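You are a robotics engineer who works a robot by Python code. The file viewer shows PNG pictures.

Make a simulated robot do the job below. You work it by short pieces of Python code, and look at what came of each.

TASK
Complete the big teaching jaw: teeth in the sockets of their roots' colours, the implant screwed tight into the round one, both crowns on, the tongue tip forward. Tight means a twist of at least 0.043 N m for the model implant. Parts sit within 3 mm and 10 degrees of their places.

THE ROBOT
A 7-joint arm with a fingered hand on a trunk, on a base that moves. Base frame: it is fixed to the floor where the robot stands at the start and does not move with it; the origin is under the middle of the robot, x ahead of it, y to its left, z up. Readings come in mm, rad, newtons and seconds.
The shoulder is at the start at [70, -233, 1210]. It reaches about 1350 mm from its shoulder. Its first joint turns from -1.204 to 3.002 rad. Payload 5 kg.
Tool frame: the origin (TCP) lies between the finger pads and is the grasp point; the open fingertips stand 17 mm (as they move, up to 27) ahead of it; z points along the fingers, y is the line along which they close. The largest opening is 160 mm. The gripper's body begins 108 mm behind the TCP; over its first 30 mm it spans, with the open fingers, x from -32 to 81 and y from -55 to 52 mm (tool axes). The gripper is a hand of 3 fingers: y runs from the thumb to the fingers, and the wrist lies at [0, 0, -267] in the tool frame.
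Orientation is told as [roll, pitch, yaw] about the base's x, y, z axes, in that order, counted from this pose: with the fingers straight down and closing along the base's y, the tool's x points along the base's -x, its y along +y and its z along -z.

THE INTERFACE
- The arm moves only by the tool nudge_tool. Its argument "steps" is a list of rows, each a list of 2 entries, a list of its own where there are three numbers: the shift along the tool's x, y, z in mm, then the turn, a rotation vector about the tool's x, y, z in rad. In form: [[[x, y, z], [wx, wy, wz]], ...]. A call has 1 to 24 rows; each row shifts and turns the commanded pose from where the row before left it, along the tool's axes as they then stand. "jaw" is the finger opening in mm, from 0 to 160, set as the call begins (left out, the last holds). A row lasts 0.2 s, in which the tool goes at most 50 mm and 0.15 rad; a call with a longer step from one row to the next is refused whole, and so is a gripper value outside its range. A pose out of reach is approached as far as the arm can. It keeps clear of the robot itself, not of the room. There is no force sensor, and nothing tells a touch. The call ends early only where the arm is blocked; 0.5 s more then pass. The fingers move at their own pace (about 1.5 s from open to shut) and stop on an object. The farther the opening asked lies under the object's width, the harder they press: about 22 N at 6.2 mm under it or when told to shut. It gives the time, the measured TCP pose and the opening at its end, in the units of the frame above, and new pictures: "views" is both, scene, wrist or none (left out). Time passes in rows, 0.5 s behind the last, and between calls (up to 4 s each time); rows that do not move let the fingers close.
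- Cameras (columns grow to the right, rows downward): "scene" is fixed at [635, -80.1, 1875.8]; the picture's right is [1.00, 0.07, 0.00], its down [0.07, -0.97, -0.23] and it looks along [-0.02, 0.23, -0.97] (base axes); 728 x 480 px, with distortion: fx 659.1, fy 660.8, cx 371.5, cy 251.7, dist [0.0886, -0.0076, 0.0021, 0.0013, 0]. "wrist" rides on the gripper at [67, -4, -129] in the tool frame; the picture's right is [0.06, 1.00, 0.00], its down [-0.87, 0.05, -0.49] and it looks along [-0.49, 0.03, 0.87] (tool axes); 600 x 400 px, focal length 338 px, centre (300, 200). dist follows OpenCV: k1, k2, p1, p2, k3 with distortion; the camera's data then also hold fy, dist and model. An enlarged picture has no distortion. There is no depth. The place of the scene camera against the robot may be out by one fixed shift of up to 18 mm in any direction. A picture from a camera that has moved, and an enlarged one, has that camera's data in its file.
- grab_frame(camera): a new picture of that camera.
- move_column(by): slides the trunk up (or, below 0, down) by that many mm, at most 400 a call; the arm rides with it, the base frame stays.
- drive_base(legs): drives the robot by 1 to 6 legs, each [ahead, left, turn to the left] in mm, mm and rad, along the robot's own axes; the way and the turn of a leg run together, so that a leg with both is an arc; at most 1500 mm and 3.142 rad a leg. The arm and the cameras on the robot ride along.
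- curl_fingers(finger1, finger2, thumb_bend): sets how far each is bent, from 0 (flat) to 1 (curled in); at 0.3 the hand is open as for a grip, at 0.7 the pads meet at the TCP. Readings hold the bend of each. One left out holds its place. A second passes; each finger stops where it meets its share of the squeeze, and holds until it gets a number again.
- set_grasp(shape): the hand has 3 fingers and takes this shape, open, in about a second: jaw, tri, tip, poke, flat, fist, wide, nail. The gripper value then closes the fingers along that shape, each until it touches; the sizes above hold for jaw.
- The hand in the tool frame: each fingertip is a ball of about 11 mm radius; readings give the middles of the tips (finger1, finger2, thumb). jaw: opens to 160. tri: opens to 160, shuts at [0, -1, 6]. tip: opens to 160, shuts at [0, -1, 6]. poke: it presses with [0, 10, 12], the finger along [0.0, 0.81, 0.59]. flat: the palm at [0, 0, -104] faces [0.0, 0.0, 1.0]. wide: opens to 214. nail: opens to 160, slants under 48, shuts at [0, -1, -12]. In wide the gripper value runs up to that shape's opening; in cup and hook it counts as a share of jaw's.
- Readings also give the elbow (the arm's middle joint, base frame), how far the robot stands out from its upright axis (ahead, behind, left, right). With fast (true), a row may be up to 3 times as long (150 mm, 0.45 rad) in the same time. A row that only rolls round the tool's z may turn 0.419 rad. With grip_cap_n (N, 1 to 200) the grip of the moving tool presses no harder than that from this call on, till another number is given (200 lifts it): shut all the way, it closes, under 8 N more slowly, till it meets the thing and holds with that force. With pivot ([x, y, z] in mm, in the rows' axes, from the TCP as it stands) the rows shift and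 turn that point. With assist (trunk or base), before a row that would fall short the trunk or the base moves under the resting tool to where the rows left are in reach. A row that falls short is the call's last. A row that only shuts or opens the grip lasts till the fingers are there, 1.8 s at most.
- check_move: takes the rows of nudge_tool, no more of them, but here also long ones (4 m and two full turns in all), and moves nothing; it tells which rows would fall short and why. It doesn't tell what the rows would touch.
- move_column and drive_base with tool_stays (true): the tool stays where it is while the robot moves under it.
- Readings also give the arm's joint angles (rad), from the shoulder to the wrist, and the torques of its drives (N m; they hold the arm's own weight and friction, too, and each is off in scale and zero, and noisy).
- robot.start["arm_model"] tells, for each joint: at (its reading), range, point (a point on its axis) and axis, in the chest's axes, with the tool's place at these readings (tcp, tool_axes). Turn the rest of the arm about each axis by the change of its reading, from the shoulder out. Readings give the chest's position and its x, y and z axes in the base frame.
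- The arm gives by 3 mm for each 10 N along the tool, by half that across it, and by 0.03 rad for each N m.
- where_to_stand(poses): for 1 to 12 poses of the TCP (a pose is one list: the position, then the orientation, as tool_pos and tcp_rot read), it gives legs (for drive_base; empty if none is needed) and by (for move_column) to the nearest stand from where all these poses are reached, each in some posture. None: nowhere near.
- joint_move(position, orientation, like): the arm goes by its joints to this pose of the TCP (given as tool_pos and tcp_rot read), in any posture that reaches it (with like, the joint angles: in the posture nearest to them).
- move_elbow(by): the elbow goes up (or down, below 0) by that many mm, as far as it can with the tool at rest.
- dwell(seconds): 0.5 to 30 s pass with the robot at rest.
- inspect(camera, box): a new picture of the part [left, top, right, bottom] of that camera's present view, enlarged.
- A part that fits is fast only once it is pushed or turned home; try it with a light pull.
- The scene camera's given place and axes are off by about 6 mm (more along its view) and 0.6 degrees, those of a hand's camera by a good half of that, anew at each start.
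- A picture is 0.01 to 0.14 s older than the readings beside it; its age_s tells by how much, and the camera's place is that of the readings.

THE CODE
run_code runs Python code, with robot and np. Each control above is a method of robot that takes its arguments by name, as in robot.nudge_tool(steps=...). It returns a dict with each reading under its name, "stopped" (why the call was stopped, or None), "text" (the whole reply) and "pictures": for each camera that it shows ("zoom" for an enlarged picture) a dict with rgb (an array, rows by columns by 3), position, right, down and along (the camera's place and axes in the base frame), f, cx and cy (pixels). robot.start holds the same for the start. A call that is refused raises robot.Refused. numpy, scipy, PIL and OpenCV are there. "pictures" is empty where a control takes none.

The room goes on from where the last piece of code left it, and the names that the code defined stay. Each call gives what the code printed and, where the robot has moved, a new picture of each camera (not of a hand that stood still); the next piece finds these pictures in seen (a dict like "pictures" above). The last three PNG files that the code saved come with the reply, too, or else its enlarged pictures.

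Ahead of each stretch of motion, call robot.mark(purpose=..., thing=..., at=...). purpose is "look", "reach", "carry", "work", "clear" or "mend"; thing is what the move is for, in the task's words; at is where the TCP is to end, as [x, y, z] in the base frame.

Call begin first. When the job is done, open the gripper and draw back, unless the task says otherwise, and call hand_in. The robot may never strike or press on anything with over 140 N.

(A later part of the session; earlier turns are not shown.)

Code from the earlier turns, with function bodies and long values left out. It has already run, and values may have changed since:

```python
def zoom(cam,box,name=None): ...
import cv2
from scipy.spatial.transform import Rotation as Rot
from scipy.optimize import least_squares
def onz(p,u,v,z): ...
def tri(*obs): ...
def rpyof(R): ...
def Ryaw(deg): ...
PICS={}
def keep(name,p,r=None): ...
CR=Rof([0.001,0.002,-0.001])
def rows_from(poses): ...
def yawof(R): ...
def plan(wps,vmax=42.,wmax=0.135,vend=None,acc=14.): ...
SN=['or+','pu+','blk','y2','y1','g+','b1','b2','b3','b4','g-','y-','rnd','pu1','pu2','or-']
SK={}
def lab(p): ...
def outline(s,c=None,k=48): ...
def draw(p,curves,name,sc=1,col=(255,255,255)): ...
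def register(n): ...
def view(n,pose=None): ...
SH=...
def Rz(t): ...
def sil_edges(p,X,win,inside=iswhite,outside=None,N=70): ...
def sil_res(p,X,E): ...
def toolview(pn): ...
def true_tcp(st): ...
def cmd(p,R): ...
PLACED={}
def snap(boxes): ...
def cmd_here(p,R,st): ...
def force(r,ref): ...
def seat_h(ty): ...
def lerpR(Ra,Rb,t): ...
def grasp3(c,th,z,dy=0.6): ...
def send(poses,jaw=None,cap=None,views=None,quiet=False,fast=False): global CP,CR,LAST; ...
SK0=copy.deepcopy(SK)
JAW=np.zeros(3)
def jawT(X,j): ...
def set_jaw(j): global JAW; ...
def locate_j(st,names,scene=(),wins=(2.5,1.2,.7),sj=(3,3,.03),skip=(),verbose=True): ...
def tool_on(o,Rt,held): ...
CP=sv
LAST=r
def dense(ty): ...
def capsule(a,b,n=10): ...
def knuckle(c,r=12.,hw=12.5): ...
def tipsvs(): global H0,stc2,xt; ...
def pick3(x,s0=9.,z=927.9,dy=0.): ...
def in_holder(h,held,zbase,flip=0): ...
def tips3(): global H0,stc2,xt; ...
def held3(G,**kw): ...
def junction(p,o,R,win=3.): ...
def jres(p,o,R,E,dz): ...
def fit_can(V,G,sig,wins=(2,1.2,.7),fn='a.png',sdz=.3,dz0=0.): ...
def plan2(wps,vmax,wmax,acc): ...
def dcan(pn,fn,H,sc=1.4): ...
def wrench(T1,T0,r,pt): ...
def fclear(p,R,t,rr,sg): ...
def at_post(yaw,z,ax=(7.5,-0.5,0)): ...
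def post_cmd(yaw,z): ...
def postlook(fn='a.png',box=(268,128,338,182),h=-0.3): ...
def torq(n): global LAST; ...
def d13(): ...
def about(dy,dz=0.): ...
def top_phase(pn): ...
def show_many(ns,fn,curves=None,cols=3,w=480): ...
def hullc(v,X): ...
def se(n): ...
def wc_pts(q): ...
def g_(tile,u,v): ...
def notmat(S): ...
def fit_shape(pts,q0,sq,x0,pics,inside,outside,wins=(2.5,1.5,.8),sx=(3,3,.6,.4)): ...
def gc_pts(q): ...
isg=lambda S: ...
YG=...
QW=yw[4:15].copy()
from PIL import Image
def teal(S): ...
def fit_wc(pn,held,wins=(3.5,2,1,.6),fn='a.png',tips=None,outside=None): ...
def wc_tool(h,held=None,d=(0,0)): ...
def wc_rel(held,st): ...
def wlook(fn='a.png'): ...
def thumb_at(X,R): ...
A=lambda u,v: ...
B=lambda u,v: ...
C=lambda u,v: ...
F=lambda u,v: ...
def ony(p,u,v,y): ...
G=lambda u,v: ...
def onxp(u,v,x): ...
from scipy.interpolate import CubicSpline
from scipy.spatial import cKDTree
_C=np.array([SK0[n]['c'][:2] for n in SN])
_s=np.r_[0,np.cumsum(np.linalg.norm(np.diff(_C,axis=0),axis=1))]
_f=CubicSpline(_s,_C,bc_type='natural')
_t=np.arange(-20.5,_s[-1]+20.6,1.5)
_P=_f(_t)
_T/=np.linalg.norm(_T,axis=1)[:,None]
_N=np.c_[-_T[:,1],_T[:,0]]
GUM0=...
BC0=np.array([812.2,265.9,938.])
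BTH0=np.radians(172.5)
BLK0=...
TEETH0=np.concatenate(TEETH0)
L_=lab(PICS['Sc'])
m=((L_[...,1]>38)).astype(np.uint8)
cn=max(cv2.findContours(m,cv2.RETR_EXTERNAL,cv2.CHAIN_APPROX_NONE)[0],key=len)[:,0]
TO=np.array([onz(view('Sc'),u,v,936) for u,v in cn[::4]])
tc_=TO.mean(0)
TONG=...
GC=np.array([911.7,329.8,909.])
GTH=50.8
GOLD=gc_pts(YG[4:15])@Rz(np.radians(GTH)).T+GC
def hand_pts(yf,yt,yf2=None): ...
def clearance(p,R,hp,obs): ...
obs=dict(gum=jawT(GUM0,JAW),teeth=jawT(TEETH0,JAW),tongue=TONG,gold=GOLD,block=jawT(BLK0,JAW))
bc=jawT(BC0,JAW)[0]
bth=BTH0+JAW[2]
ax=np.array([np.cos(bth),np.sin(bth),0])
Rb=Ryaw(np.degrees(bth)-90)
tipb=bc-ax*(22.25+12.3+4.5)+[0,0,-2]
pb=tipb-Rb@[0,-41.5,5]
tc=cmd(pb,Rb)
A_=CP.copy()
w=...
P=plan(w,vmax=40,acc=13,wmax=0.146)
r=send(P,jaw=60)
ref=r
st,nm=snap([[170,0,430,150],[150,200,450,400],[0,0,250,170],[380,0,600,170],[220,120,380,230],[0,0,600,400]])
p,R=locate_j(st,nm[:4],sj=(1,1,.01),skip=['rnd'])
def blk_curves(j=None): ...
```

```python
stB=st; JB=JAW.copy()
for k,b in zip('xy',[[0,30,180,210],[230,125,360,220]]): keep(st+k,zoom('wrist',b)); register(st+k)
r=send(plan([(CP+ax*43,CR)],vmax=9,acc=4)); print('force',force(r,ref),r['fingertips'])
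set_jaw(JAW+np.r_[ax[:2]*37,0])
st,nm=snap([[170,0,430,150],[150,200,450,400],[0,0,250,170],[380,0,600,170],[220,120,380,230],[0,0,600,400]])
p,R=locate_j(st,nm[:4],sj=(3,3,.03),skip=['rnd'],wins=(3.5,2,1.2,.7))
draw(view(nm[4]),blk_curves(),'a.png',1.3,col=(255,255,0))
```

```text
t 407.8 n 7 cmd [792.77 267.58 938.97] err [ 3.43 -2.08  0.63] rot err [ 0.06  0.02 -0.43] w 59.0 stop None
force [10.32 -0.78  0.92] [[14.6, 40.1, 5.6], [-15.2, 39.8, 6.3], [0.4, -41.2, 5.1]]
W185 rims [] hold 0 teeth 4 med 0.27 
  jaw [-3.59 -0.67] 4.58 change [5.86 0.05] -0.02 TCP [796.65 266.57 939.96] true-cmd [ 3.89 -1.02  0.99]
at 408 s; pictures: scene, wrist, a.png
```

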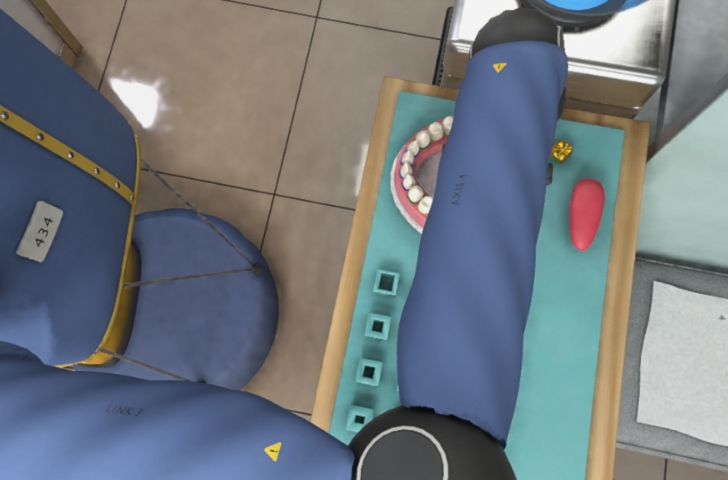

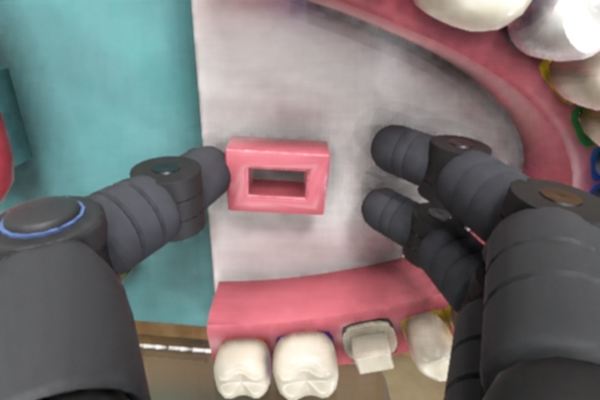

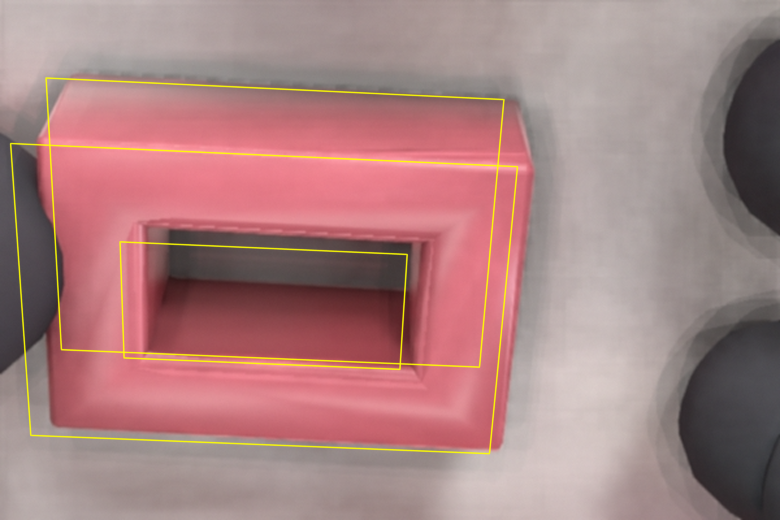

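```python
stB2=st; set_jaw(JAW+[-0.7,0,0])
def mkobs(): return dict(gum=jawT(GUM0,JAW),teeth=jawT(TEETH0,JAW),tongue=TONG,gold=GOLD,block=jawT(BLK0,JAW))
obs=mkobs()
for op in(27,28.5,30): print(op,clearance(*grasp3(GC,50.8,927.8),hand_pts(op,-op-1.5),obs))
pg,Rg=grasp3(GC,GTH,927.8); tc=cmd(pg+[0,0,30],Rg); A_=CP.copy()
w=[(A_+[5,0,22],CR),(A_+[16,2,48],lerpR(CR,tc[1],.1)),(np.r_[A_[:2]*.45+tc[0][:2]*.55+[6,-8],1000],lerpR(CR,tc[1],.6)),(tc[0]+[0,-1,26],tc[1]),tc]
P=plan(w,vmax=38,acc=13,wmax=0.146); print(len(P))
for q in P: print(q[0].round(),clearance(q[0]+[0,0,1.5],q[1],hand_pts(29,-30),obs),min(v[0] for v in clearance(q[0]+[0,0,1.5],q[1],hand_pts(40,-41),obs).values()))
```

```text
27 {'gum': (6.3, 'f1'), 'teeth': (7.7, 'f1'), 'tongue': (7.4, 'th'), 'gold': (2.8, 'th'), 'block': (61.4, 'f1')}
28.5 {'gum': (5.3, 'f1'), 'teeth': (6.7, 'f1'), 'tongue': (6.7, 'th'), 'gold': (4.3, 'th'), 'block': (61.4, 'f1')}
30 {'gum': (4.2, 'f1'), 'teeth': (5.7, 'f1'), 'tongue': (6.0, 'th'), 'gold': (5.8, 'th'), 'block': (61.4, 'f1')}
9
[794. 268. 946.] {'gum': (22.7, 'f1'), 'teeth': (27.0, 'f1'), 'tongue': (67.2, 'th'), 'gold': (75.1, 'th'), 'block': (-7.7, 'th')} -5.7
[799. 268. 965.] {'gum': (33.3, 'f1'), 'teeth': (34.8, 'f1'), 'tongue': (77.1, 'th'), 'gold': (82.3, 'th'), 'block': (11.2, 'th')} 13.1
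[814. 271. 990.] {'gum': (47.4, 'f2'), 'teeth': (47.1, 'f2'), 'tongue': (82.2, 'th'), 'gold': (86.5, 'th'), 'block': (36.3, 'f1')} 37.8
[838. 280. 997.] {'gum': (46.1, 'f2'), 'teeth': (41.3, 'f2'), 'tongue': (68.5, 'th'), 'gold': (77.7, 'th'), 'block': (44.0, 'f1')} 36.5
[ 863.  293. 1000.] {'gum': (40.1, 'f2'), 'teeth': (33.6, 'f2'), 'tongue': (57.0, 'th'), 'gold': (67.0, 'th'), 'block': (47.1, 'f1')} 28.2
[890. 310. 996.] {'gum': (36.0, 'f2'), 'teeth': (34.6, 'f2'), 'tongue': (47.0, 'th'), 'gold': (55.1, 'th'), 'block': (55.8, 'f1')} 25.8
[911. 327. 983.] {'gum': (31.5, 'f1'), 'teeth': (32.2, 'f1'), 'tongue': (38.3, 'th'), 'gold': (41.7, 'f2'), 'block': (70.0, 'f1')} 23.8
[911. 328. 963.] {'gum': (20.0, 'f1'), 'teeth': (21.6, 'f1'), 'tongue': (25.3, 'th'), 'gold': (24.2, 'f2'), 'block': (63.0, 'f1')} 12.1
[911. 328. 956.] {'gum': (15.0, 'f1'), 'teeth': (19.3, 'f1'), 'tongue': (21.7, 'th'), 'gold': (18.2, 'f2'), 'block': (61.3, 'f1')} 8.5
at 408 s; pictures: none, as the robot has not moved
```

```python
robot.mark(purpose='reach',thing='gold crown',at=[float(x) for x in pg])
w=[(A_+[9,0,8],CR),(A_+[17,1,44],lerpR(CR,tc[1],.1)),(np.r_[A_[:2]*.45+tc[0][:2]*.55+[6,-8],997],lerpR(CR,tc[1],.6)),(tc[0]+[0,-1,24],tc[1]),(tc[0]+[0,0,2],tc[1])]
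P=plan(w,vmax=36,acc=11,wmax=0.146); print(len(P),[q[0].round().tolist() for q in P[:4]])
r=send(P); print(r['fingertips'],r['joint angles'])
st,nm=snap([[380,0,600,170],[380,150,600,400],[245,110,355,200],[0,0,300,200],[0,0,600,400]])
v=view(nm[2]); draw(v,[hullc(v,GOLD)],'a.png',1.3,col=(255,0,0))
```

```text
10 [[797.0, 268.0, 942.0], [804.0, 268.0, 954.0], [808.0, 268.0, 978.0], [826.0, 274.0, 991.0]]
t 410.2 n 10 cmd [911.47 328.01 957.98] err [ 1.83 -1.81  2.32] rot err [ 0.13 -0.05 -0.14] w 59.2 stop None
[[14.6, 40.1, 5.6], [-15.2, 39.8, 6.3], [0.2, -41.8, 5.3]] [1.977, -0.024, -1.997, 1.333, -1.239, 0.492, 0.469]
at 410 s; pictures: scene, wrist, a.png
```

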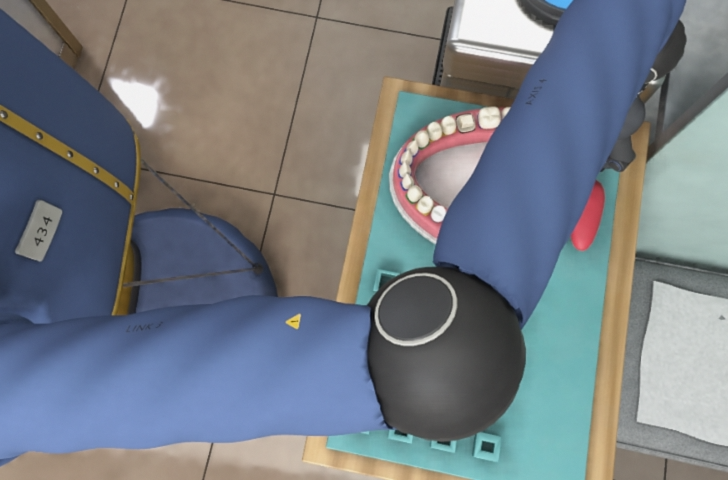

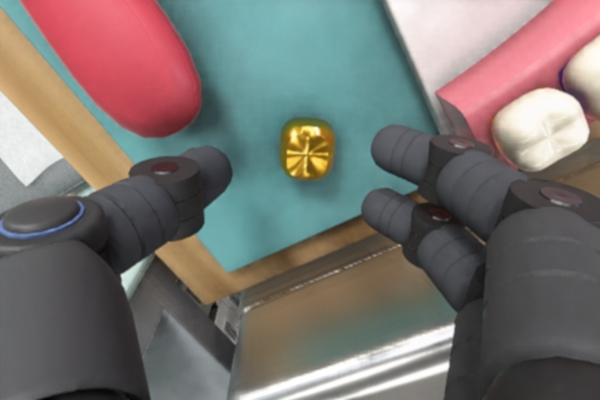

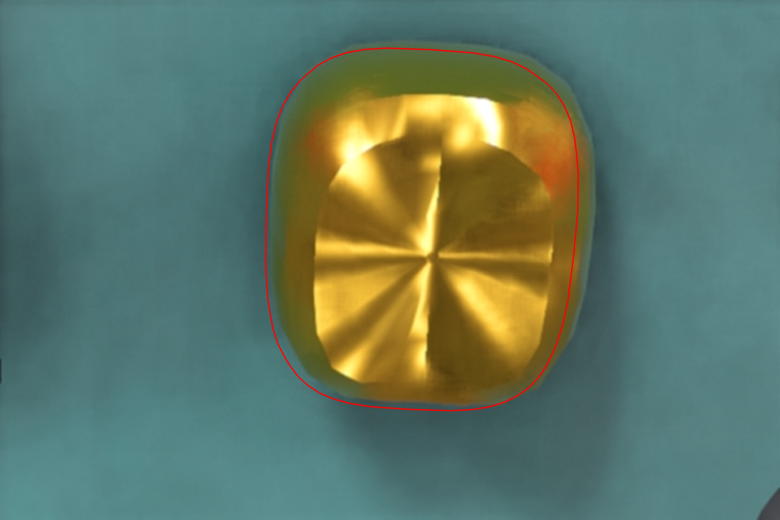

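```python
QG=YG[4:15].copy()
def fit_gold_world(pn,x0,wins=(2.5,1.5,.8),sig=(3,3,.3,.1),fn='a.png',outside=teal):
    v=view(pn); X0=gc_pts(QG); x=np.array(x0,float); X=lambda x:X0@Rz(x[3]).T+x[:3]
    for win in wins:
        E,mp=sil_edges(v,X(x),win,inside=isg,outside=lambda S:outside(S)&~isg(S),N=100)
        def res(x):
            r=sil_res(v,X(x),E)*mp/.15; return np.r_[np.sign(r)*np.sqrt(2*np.log1p(r*r)),(x-x0)/sig]
        s=least_squares(res,x,x_scale=sig); x=s.x
    print('at',x[:3],'yaw',np.degrees(x[3]).round(1),len(E),round(s.cost,1)); draw(v,[hullc(v,X(x))],fn,1.3,col=(255,0,0)); return x
stg=st; p,R=true_tcp(st); print('TCP',p,'true-cmd',p-CP,np.degrees(rpyof(R)))
xg=fit_gold_world(nm[2],np.r_[GC,np.radians(GTH)])
v=view(nm[4]); draw(v,[hullc(v,dense('or')@PLACED['or+'][2].T+PLACED['or+'][1])]+blk_curves(),'b.png',2,col=(0,0,255))
```

```text
TCP [913.12 326.96 960.24] true-cmd [ 1.65 -1.05  2.26] [ 0.24  0.07 50.66]
at [910.57 329.61 909.55] yaw 50.5 90 65.5
at 410 s; pictures: a.png, b.png
```

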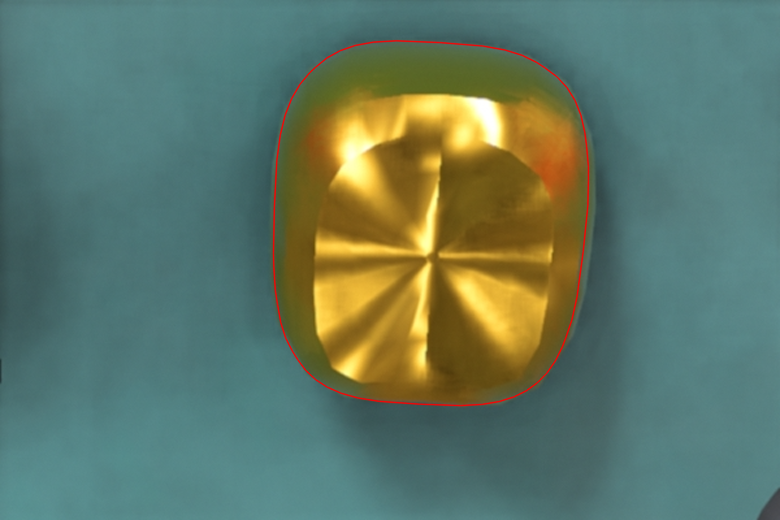

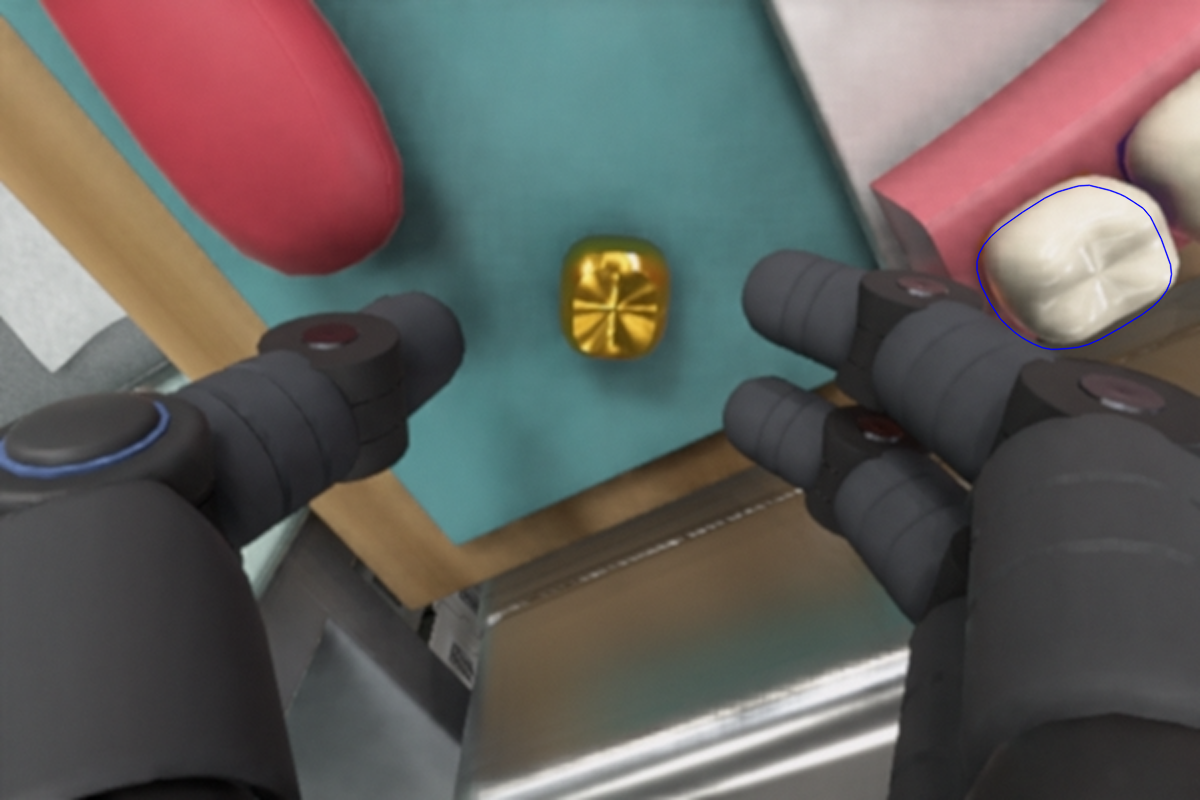

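```python
pg,Rg=grasp3(xg[:3],np.degrees(xg[3]),928.2,dy=-0.3)
tc=cmd_here(pg,Rg,stg)
r=send(plan([(np.r_[tc[0][:2],CP[2]-10],tc[1]),tc],vmax=12,acc=4),jaw=36); ref=r; print(r['fingertips'])
st,nm=snap([[245,140,355,230],[0,0,600,400]])
p,R=true_tcp(st); xg2=fit_gold_world(nm[0],xg)
print('TCP',p,'crown in hand',R.T@(xg2[:3]-p),'yaw',np.degrees(xg2[3])-yawof(R))
```

```text
t 411.7 n 6 cmd [908.69 330.86 925.94] err [ 1.11 -1.66  1.06] rot err [ 0.06  0.24 -0.34] w 35.3 stop None
[[15.4, 28.4, 6.5], [-15.0, 27.9, 5.7], [-0.4, -29.5, 4.9]]
at [910.27 328.89 910.14] yaw 51.7 31 24.5
TCP [910.   329.86 927.37] crown in hand [ 0.56 -0.83 17.22] yaw 1.4244845537795143
at 412 s; pictures: scene, wrist, a.png
```

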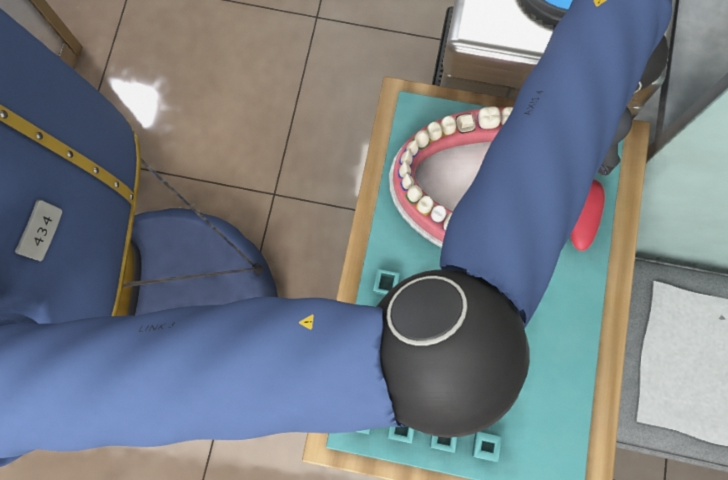

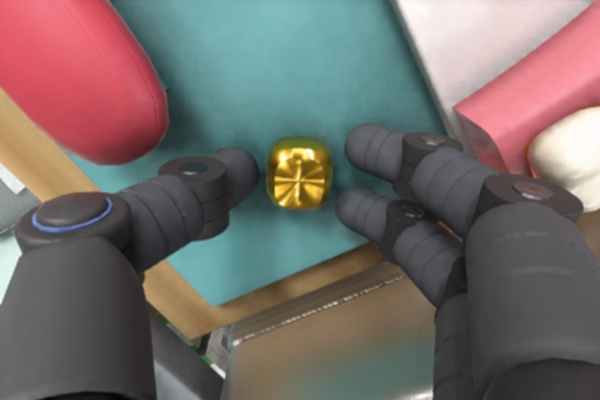

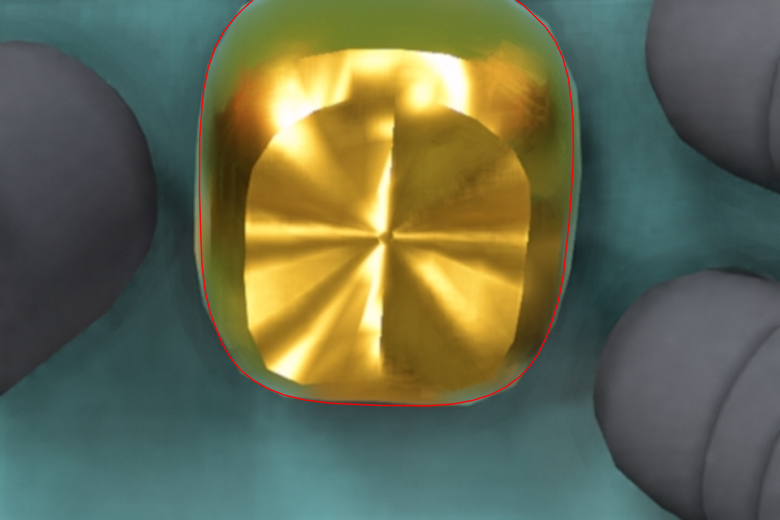

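```python
keep(st+'z',zoom('wrist',[235,125,365,220])); register(st+'z'); stg2=st
r=send([(CP+[0,0,0.8],CR)]*3,jaw=0); print(r['fingertips'],force(r,ref))
st,nm=snap([[235,125,365,220]]); stg3=st; Image.fromarray(view(nm[0])['rgb']).save('b.png'); Image.fromarray(view(stg2+'z')['rgb']).save('a.png')
```

```text
t 413.3 n 3 cmd [908.69 330.86 926.74] err [ 1.51 -1.76  0.46] rot err [ 0.15  0.17 -0.34] w 22.6 stop None
[[14.8, 21.5, 5.4], [-15.7, 22.2, 5.9], [-0.1, -20.9, 4.2]] [-0.37 -0.24  0.21]
at 413 s; pictures: scene, wrist, b.png, a.png
```

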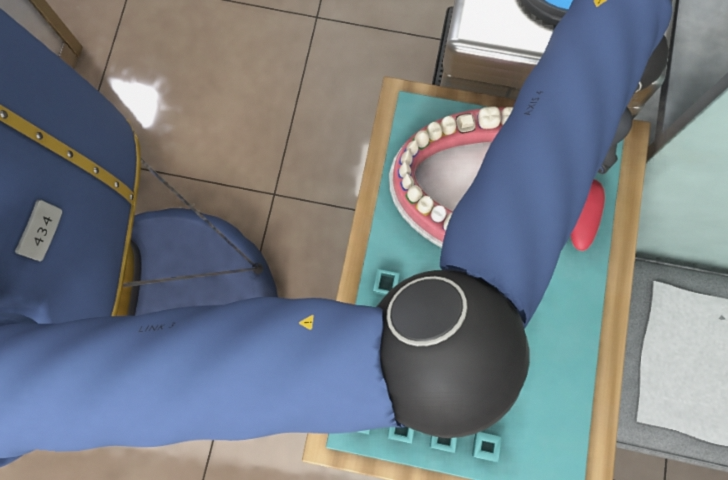

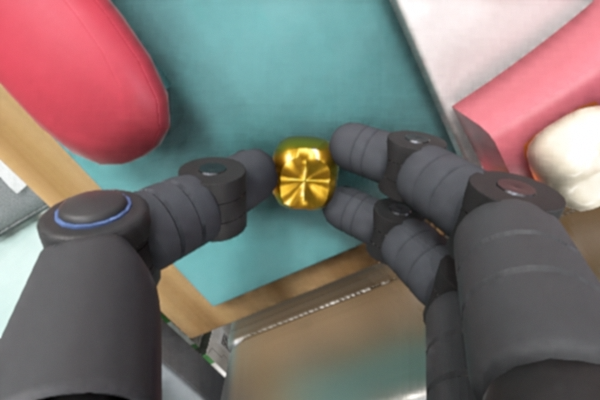

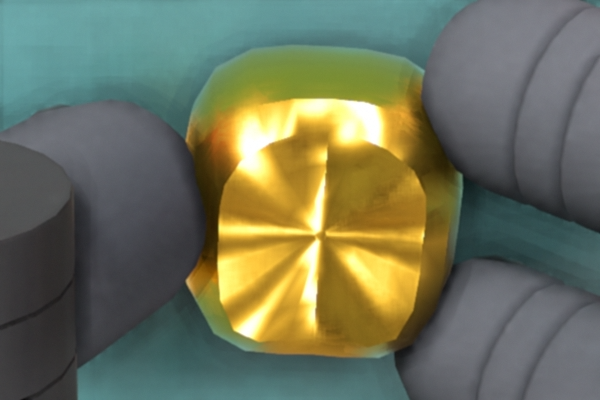

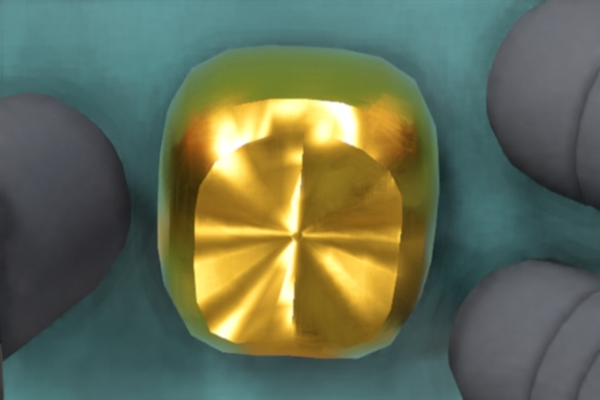

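```python
alltrue=lambda S:np.ones(S.shape[:-1],bool)
teal2=lambda S:(S[...,1]<-8)&(S[...,2]<4)
yG,XG=fit_shape(gc_pts,QG,[.5,.5,.5,.5,.5,.5,.03,.4,1,1,1],np.r_[xg[:2],909.3,xg[3]],[stg+'c',stg2+'z'],alltrue,teal2,wins=(1.2,.8,.6),sx=(1,1,.3,.05))
show_many([stg+'c',stg2+'z'],'a.png',curves=lambda v:[hullc(v,XG[0 if v['position'][2]>1070 else 1])],cols=2,w=720); print(yG[15:])
v1=view(stg+'c'); v2=view(stg2+'z'); print(tri((v1,(431+.5)/1.3-.5,(257+.5)/1.3-.5),(v2,297,235)), onz(v2,297,235,924),onz(v1,331.5,197.6,924))
```

```text
at [910.34 329.43 909.52] yaw 51.3 shape [14.09 15.54 16.15 16.21 15.42 14.73  0.92  3.19 12.9  16.32  3.52] [85, 72] cost 93.2
[ 0.11  0.37 -0.1  -0.03]
(array([911.69, 331.13, 921.53]), [0.1, 0.1]) [911.03 330.03 924.  ] [911.1  330.39 924.  ]
at 413 s; pictures: a.png
```

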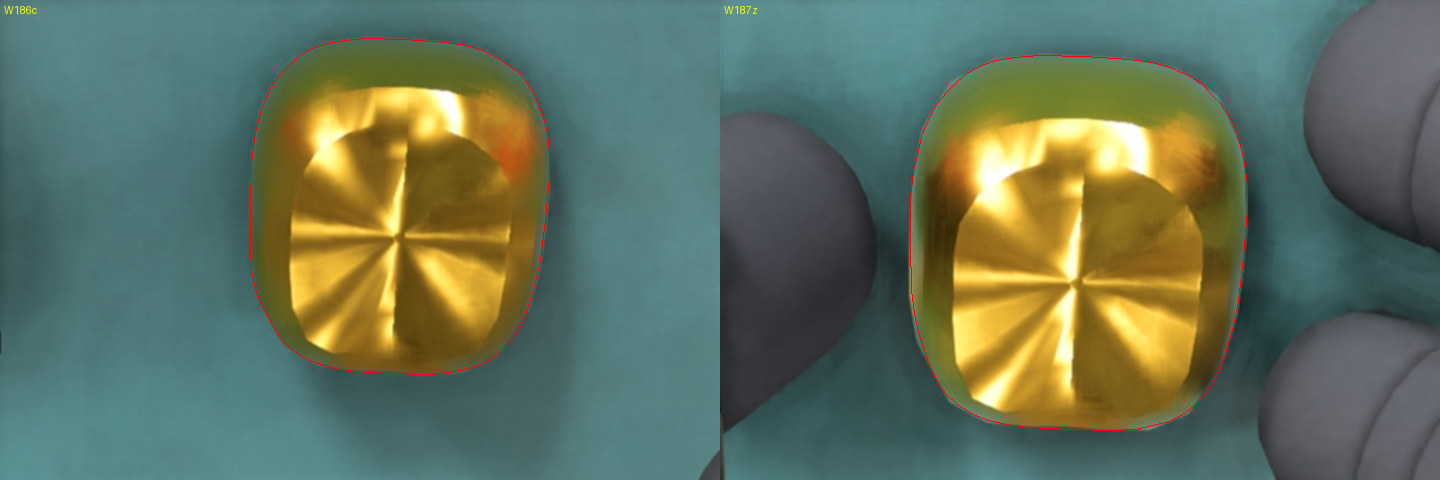

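```python
QG=yG[4:15].copy(); p,R=true_tcp(stg2)
heldg=(R.T@(yG[:3]-p)+[0.15,2.45,0.2],R.T@Rz(yG[3])); print(heldg)
def gc_tool(h,held=None):
    s=SK['blk']; return tool_on(np.r_[s['c'][:2],954.2+h],Rz(s['th']),held or heldg)
pt,Rt=gc_tool(23); print(pt,np.degrees(rpyof(Rt)))
robot.mark(purpose='carry',thing='gold crown',at=[float(x) for x in gc_tool(0)[0]])
tc=cmd(pt,Rt); A_=CP.copy()
w=[(A_+[0,0,34],CR),(A_+[-7,1,66],lerpR(CR,tc[1],.06)),(np.r_[A_[:2]*.65+tc[0][:2]*.35,1010],lerpR(CR,tc[1],.4)),(np.r_[A_[:2]*.12+tc[0][:2]*.88,1009],lerpR(CR,tc[1],.93)),(tc[0]+[0,0,7],tc[1]),tc]
P=plan(w,vmax=32,acc=8,wmax=0.12); print(len(P)); obs=mkobs(); obs.pop('gold')
Xh=gc_pts(QG)@heldg[1].T+heldg[0]
print([(min(v[0] for v in clearance(q[0]+[0,0,1.5],q[1],hand_pts(22,-21),obs).values()),min(v[0] for v in clearance(q[0]+[0,0,1.5],q[1],[('c',Xh,0)],obs).values())) for q in P])
```

```text
(array([ 0.26,  1.92, 18.05]), array([[-1.  ,  0.02,  0.  ],
       [ 0.02,  1.  ,  0.  ],
       [-0.  ,  0.  , -1.  ]]))
[760.98 350.77 995.25] [ 0.01  0.03 15.61]
12
[(6.9, 44.4), (8.7, 44.4), (20.1, 44.4), (32.3, 45.3), (28.9, 40.6), (24.1, 26.7), (22.9, 21.8), (22.6, 21.5), (23.0, 21.8), (20.3, 18.1), (12.8, 8.3), (9.4, 5.0)]
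at 413 s; pictures: none, as the robot has not moved
```

```python
r=send(P); print(r['fingertips'],r['joint angles']); ref=r
st,nm=snap([[235,125,365,220],[170,0,430,150],[150,200,450,400],[0,0,250,170],[380,0,600,170],[225,80,385,220]])
p,R=locate_j(st,nm[1:5],sj=(2,2,.02),skip=['rnd'])
v=view(nm[5]); Xw=Xh@R.T+p
draw(v,[hullc(v,Xw),outline(SK['blk'])],'a.png',1.4,col=(255,0,0)); Image.fromarray(view(nm[0])['rgb']).save('b.png')
```

```text
t 416.2 n 12 cmd [759.78 348.9  992.49] err [ 0.92 -1.4   2.11] rot err [-0.02  0.26 -0.61] w 22.6 stop None
[[14.8, 21.5, 5.4], [-15.7, 22.2, 5.9], [-0.1, -20.9, 4.2]] [2.089, 0.019, -1.911, 1.703, -1.173, 0.476, 1.426]
W189 rims [] hold 0 teeth 3 med 0.12 
  jaw [-4.77 -1.67] 3.97 change [-0.48 -1.  ] -0.61 TCP [762.92 348.19 995.67] true-cmd [ 3.14 -0.71  3.19]
at 416 s; pictures: scene, wrist, a.png, b.png
```

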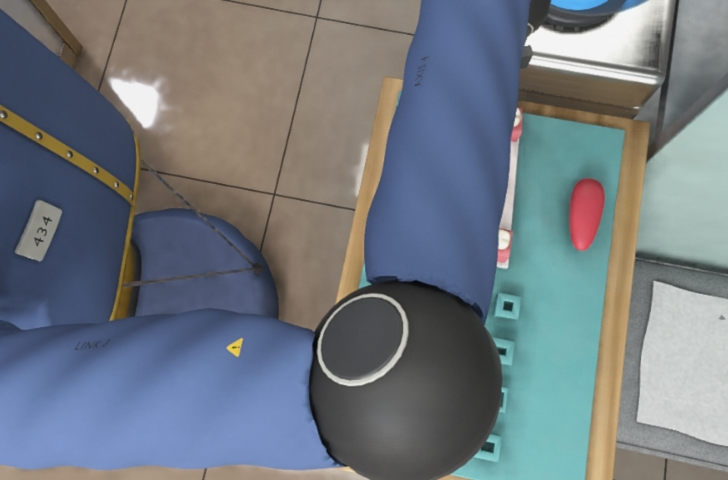

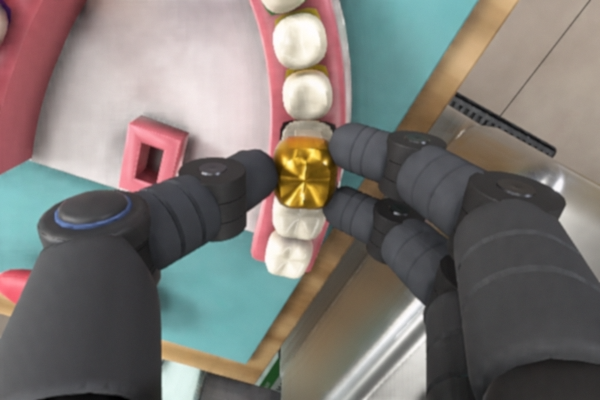

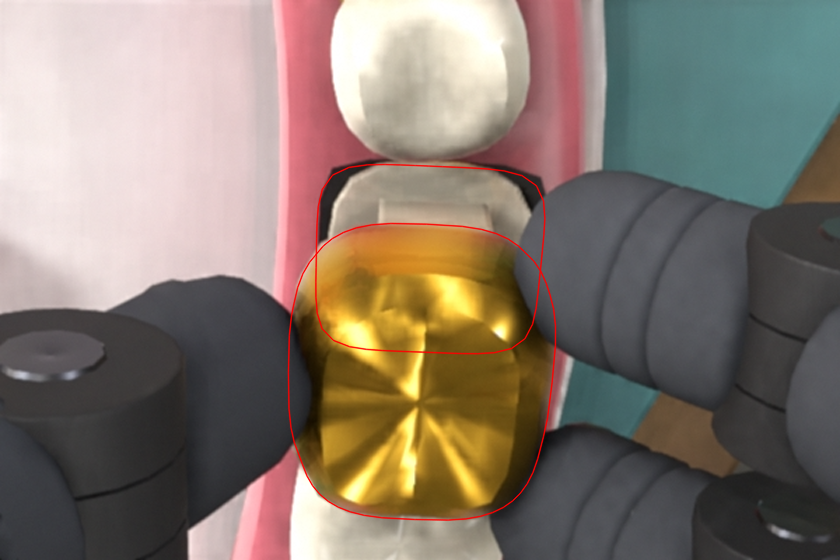

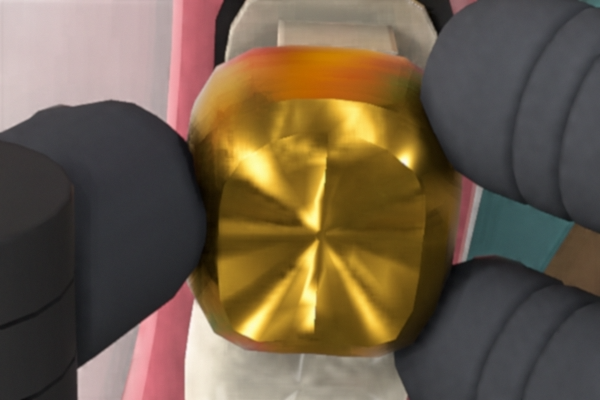

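```python
print(SH['blk'],PLACED['blk'],seat_h('blk'))
keep(st+'z',zoom('wrist',[270,105,345,155])); register(st+'z')
def stump_curves(o=None,R=None):
    o=PLACED['blk'][1] if o is None else o; R=PLACED['blk'][2] if R is None else R; sh=SH['blk']; a,b,h=sh['core']; cs,sn=se(sh['n'])
    rect=lambda z:np.array([[a,b,z],[a,-b,z],[-a,-b,z],[-a,b,z],[a,b,z]])
    return [X@R.T+o for X in(rect(sh['H']),rect(h),np.c_[sh['a'][-1]*cs,sh['b'][-1]*sn,np.full(48,sh['H'])])]
draw(view(st+'z'),stump_curves()+[outline(SK['blk'])],'a.png',1.6,col=(0,0,255))
def gc_rel(st,held=None):
    held=held or heldg; p,R=true_tcp(st); o=p+R@held[0]; Rt=R@held[1]; s=SK['blk']; Q=Rz(s['th'])
    print('base vs stump (along,across,up)',Q.T@(o-np.r_[s['c'][:2],954.2]),'rot',np.degrees(Rot.from_matrix(Q.T@Rt).as_rotvec()),'tips z',[(p+R@np.array(t))[2].round(1) for t in LAST['fingertips']])
gc_rel(st)
tv=toolview(nm[0]); draw(tv,[hullc(tv,Xh),np.array([heldg[0]+heldg[1]@[0,0,16.5]])],'b.png',1.4,col=(0,0,255))
```

```text
{'z0': 938.7, 'H': np.float64(1.7673601079416759), 'n': np.float64(3.1481546771928715), 'a': array([13.84, 13.62]), 'b': array([13.14, 13.53]), 'fr': array([0., 1.]), 'core': (np.float64(8.27120499972647), np.float64(6.249811578470534), np.float64(13.855935475889494))} ('blk', array([760.61, 351.61, 952.35]), array([[ 0.96, -0.27,  0.  ],
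       [ 0.27,  0.96,  0.  ],
       [ 0.  ,  0.  ,  1.  ]])) -0.49952721219392515
base vs stump (along,across,up) [ 0.92 -1.89 23.44] rot [0.35 0.39 0.13] tips z [np.float64(990.5), np.float64(989.8), np.float64(991.3)]
at 416 s; pictures: a.png, b.png
```

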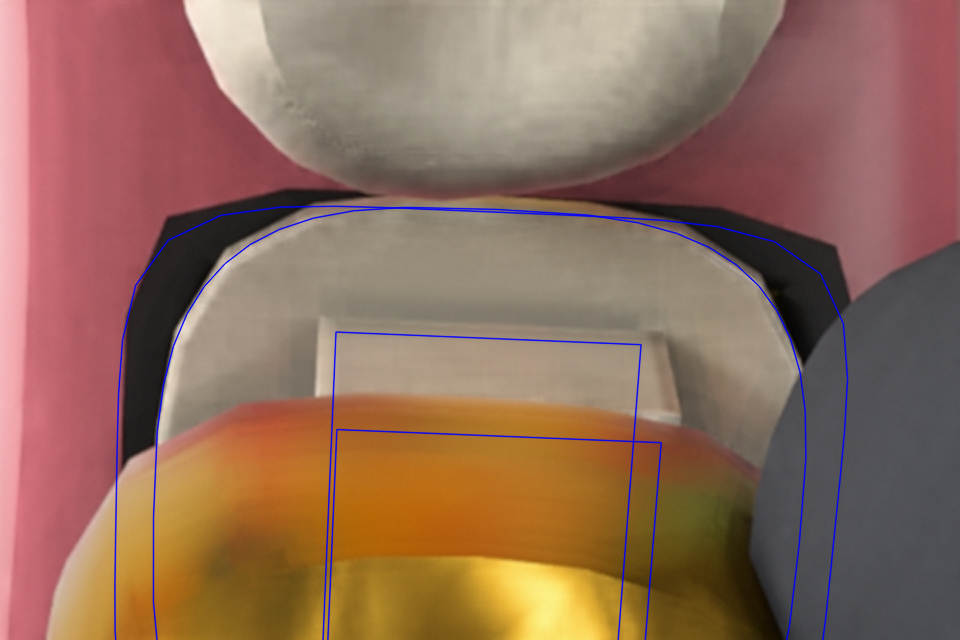

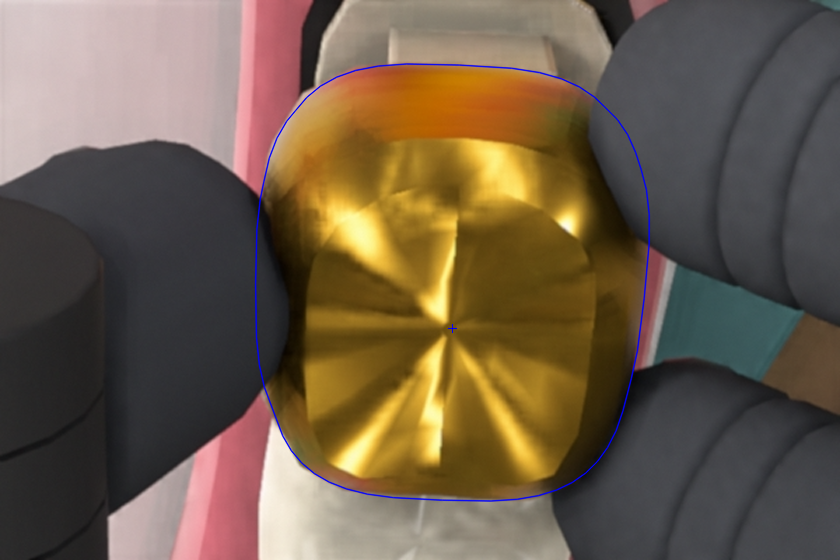

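```python
heldg=(heldg[0]+[0,-0.27,0],heldg[1]); Xh=gc_pts(QG)@heldg[1].T+heldg[0]
Q=Rz(SK['blk']['th']); pt,Rt=gc_tool(14); tc=cmd_here(pt+Q@[-0.45,0.16,0],Rt,st)
r=send(plan([(np.r_[tc[0][:2],CP[2]-3],tc[1]),tc],vmax=4,acc=3)); ref=r
def glook():
    st,nm=snap([[235,125,365,220],[170,0,430,150],[150,200,450,400],[0,0,250,170],[380,0,600,170],[265,110,345,164]])
    p,R=locate_j(st,nm[1:5],sj=(1,1,.005),skip=['rnd']); gc_rel(st)
    draw(view(nm[5]),stump_curves()+[outline(SK['blk'])],'a.png',1.5,col=(0,0,255))
    tv=toolview(nm[0]); draw(tv,[hullc(tv,Xh),np.array([heldg[0]+heldg[1]@[0,0,16.5]])],'b.png',1.3,col=(0,0,255)); return st,nm
st,nm=glook()
```

```text
t 417.2 n 4 cmd [757.68 350.82 983.06] err [ 1.72 -1.12  0.94] rot err [ 0.18  0.42 -0.54] w 22.6 stop None
W190 rims [] hold 0 teeth 4 med 0.12 
  jaw [-5.15 -1.67] 3.89 change [-0.38  0.  ] -0.08 TCP [760.79 350.57 985.86] true-cmd [ 3.11 -0.25  2.8 ]
base vs stump (along,across,up) [-0.1   0.59 13.62] rot [ 0.19 -0.02  0.16] tips z [np.float64(980.5), np.float64(980.0), np.float64(981.6)]
at 417 s; pictures: scene, wrist, a.png, b.png
```

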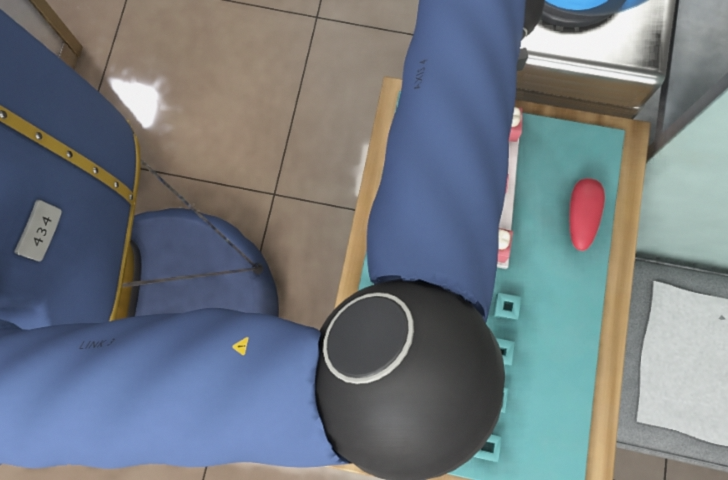

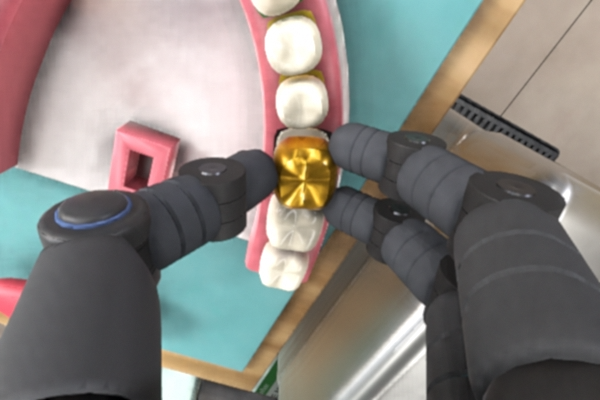

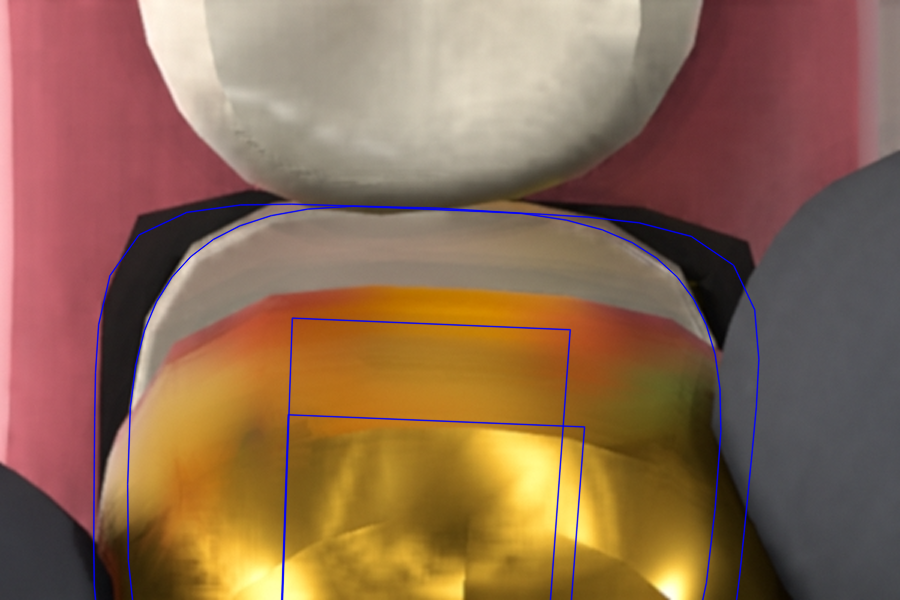

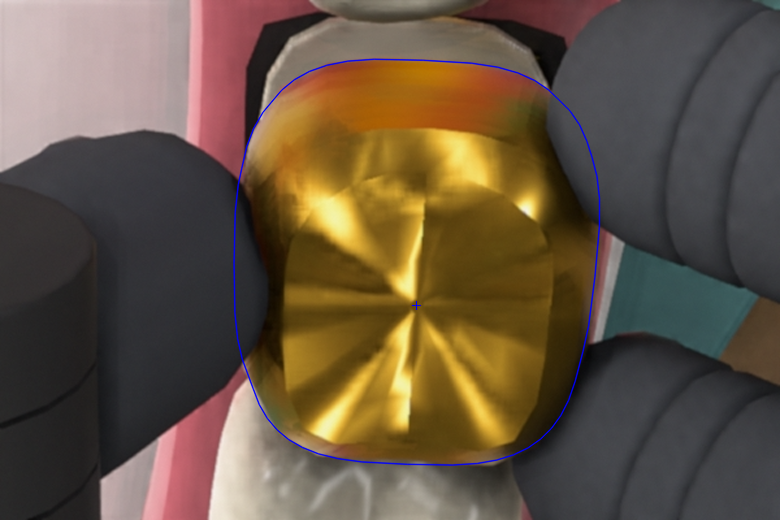

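```python
d=Q@[-0.2,-0.4,0]
r=send([(CP+d+[0,0,-z],CR) for z in(0.8,2.8,5.2,7.6)]); print('force',force(r,ref),r['fingertips'])
st,nm=glook()
```

```text
t 418.3 n 4 cmd [757.6  350.39 975.46] err [1.9  0.31 2.24] rot err [ 0.18  0.42 -0.54] w 22.6 stop None
force [ 0.36 -0.1  -0.79] [[14.8, 21.5, 5.4], [-15.7, 22.2, 5.9], [-0.1, -20.9, 4.2]]
W191 rims [] hold 0 teeth 4 med 0.12 
  jaw [-4.96 -1.7 ] 3.79 change [ 0.19 -0.04] -0.1 TCP [760.63 350.44 977.6 ] true-cmd [3.03 0.05 2.14]
base vs stump (along,across,up) [-0.63  0.66  5.36] rot [0.32 0.05 0.18] tips z [np.float64(972.3), np.float64(971.8), np.float64(973.3)]
at 418 s; pictures: scene, wrist, a.png, b.png
```

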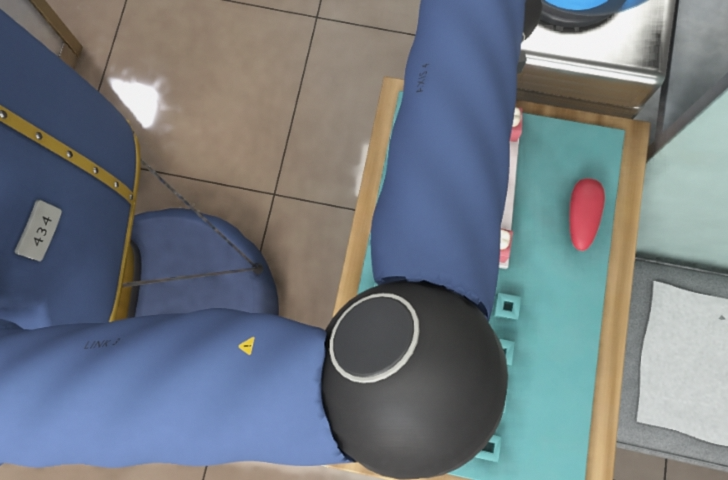

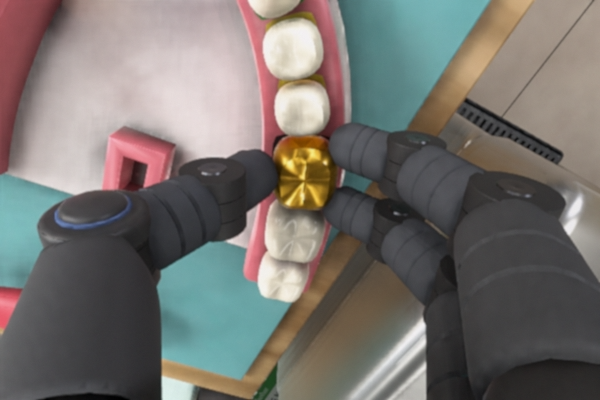

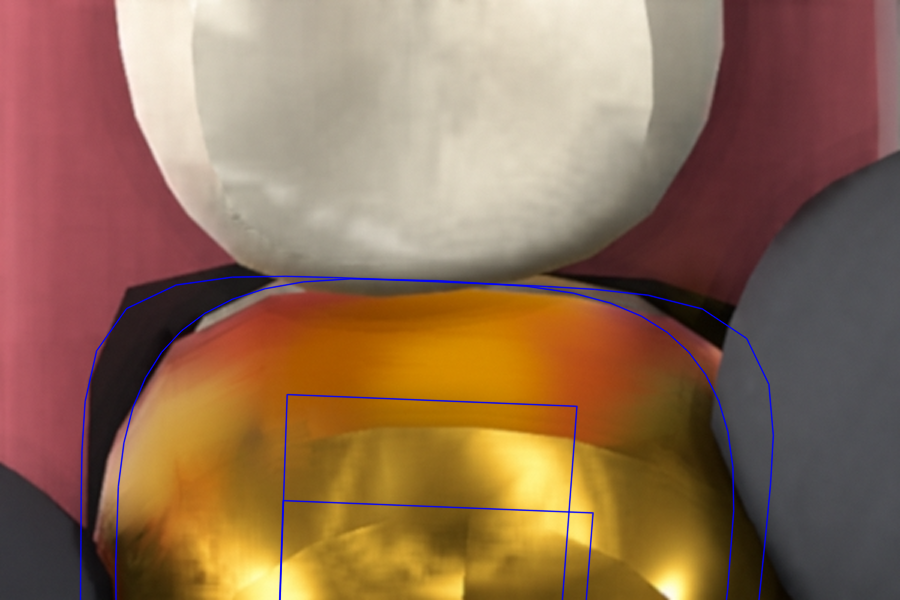

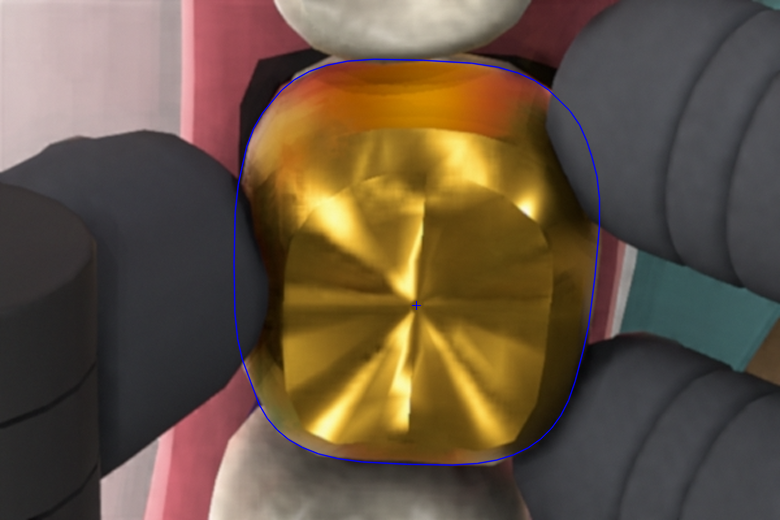

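```python
ref=r; robot.mark(purpose='work',thing='gold crown',at=[float(x) for x in gc_tool(0)[0]])
d=Q@[0.1,-0.3,0]
r=send([(CP+d+[0,0,-z],CR) for z in(2.4,4.6,6.4,8)]); print('force',force(r,ref),r['fingertips'])
st,nm=glook()
```

```text
t 419.2 n 4 cmd [757.78 350.12 967.46] err [ 2.32 -0.82  6.04] rot err [ 0.21  0.31 -0.54] w 22.4 stop None
force [-0.55  0.59  9.65] [[14.8, 21.5, 5.4], [-15.7, 22.2, 5.9], [-0.1, -20.9, 4.2]]
W192 rims [] hold 0 teeth 4 med 0.1 
  jaw [-5.79 -2.3 ] 3.81 change [-0.82 -0.6 ] 0.02 TCP [760.31 349.68 974.39] true-cmd [ 2.54 -0.45  6.93]
base vs stump (along,across,up) [-0.1   0.35  2.15] rot [ 0.28 -0.11  0.22] tips z [np.float64(969.1), np.float64(968.6), np.float64(970.1)]
at 419 s; pictures: scene, wrist, a.png, b.png
```

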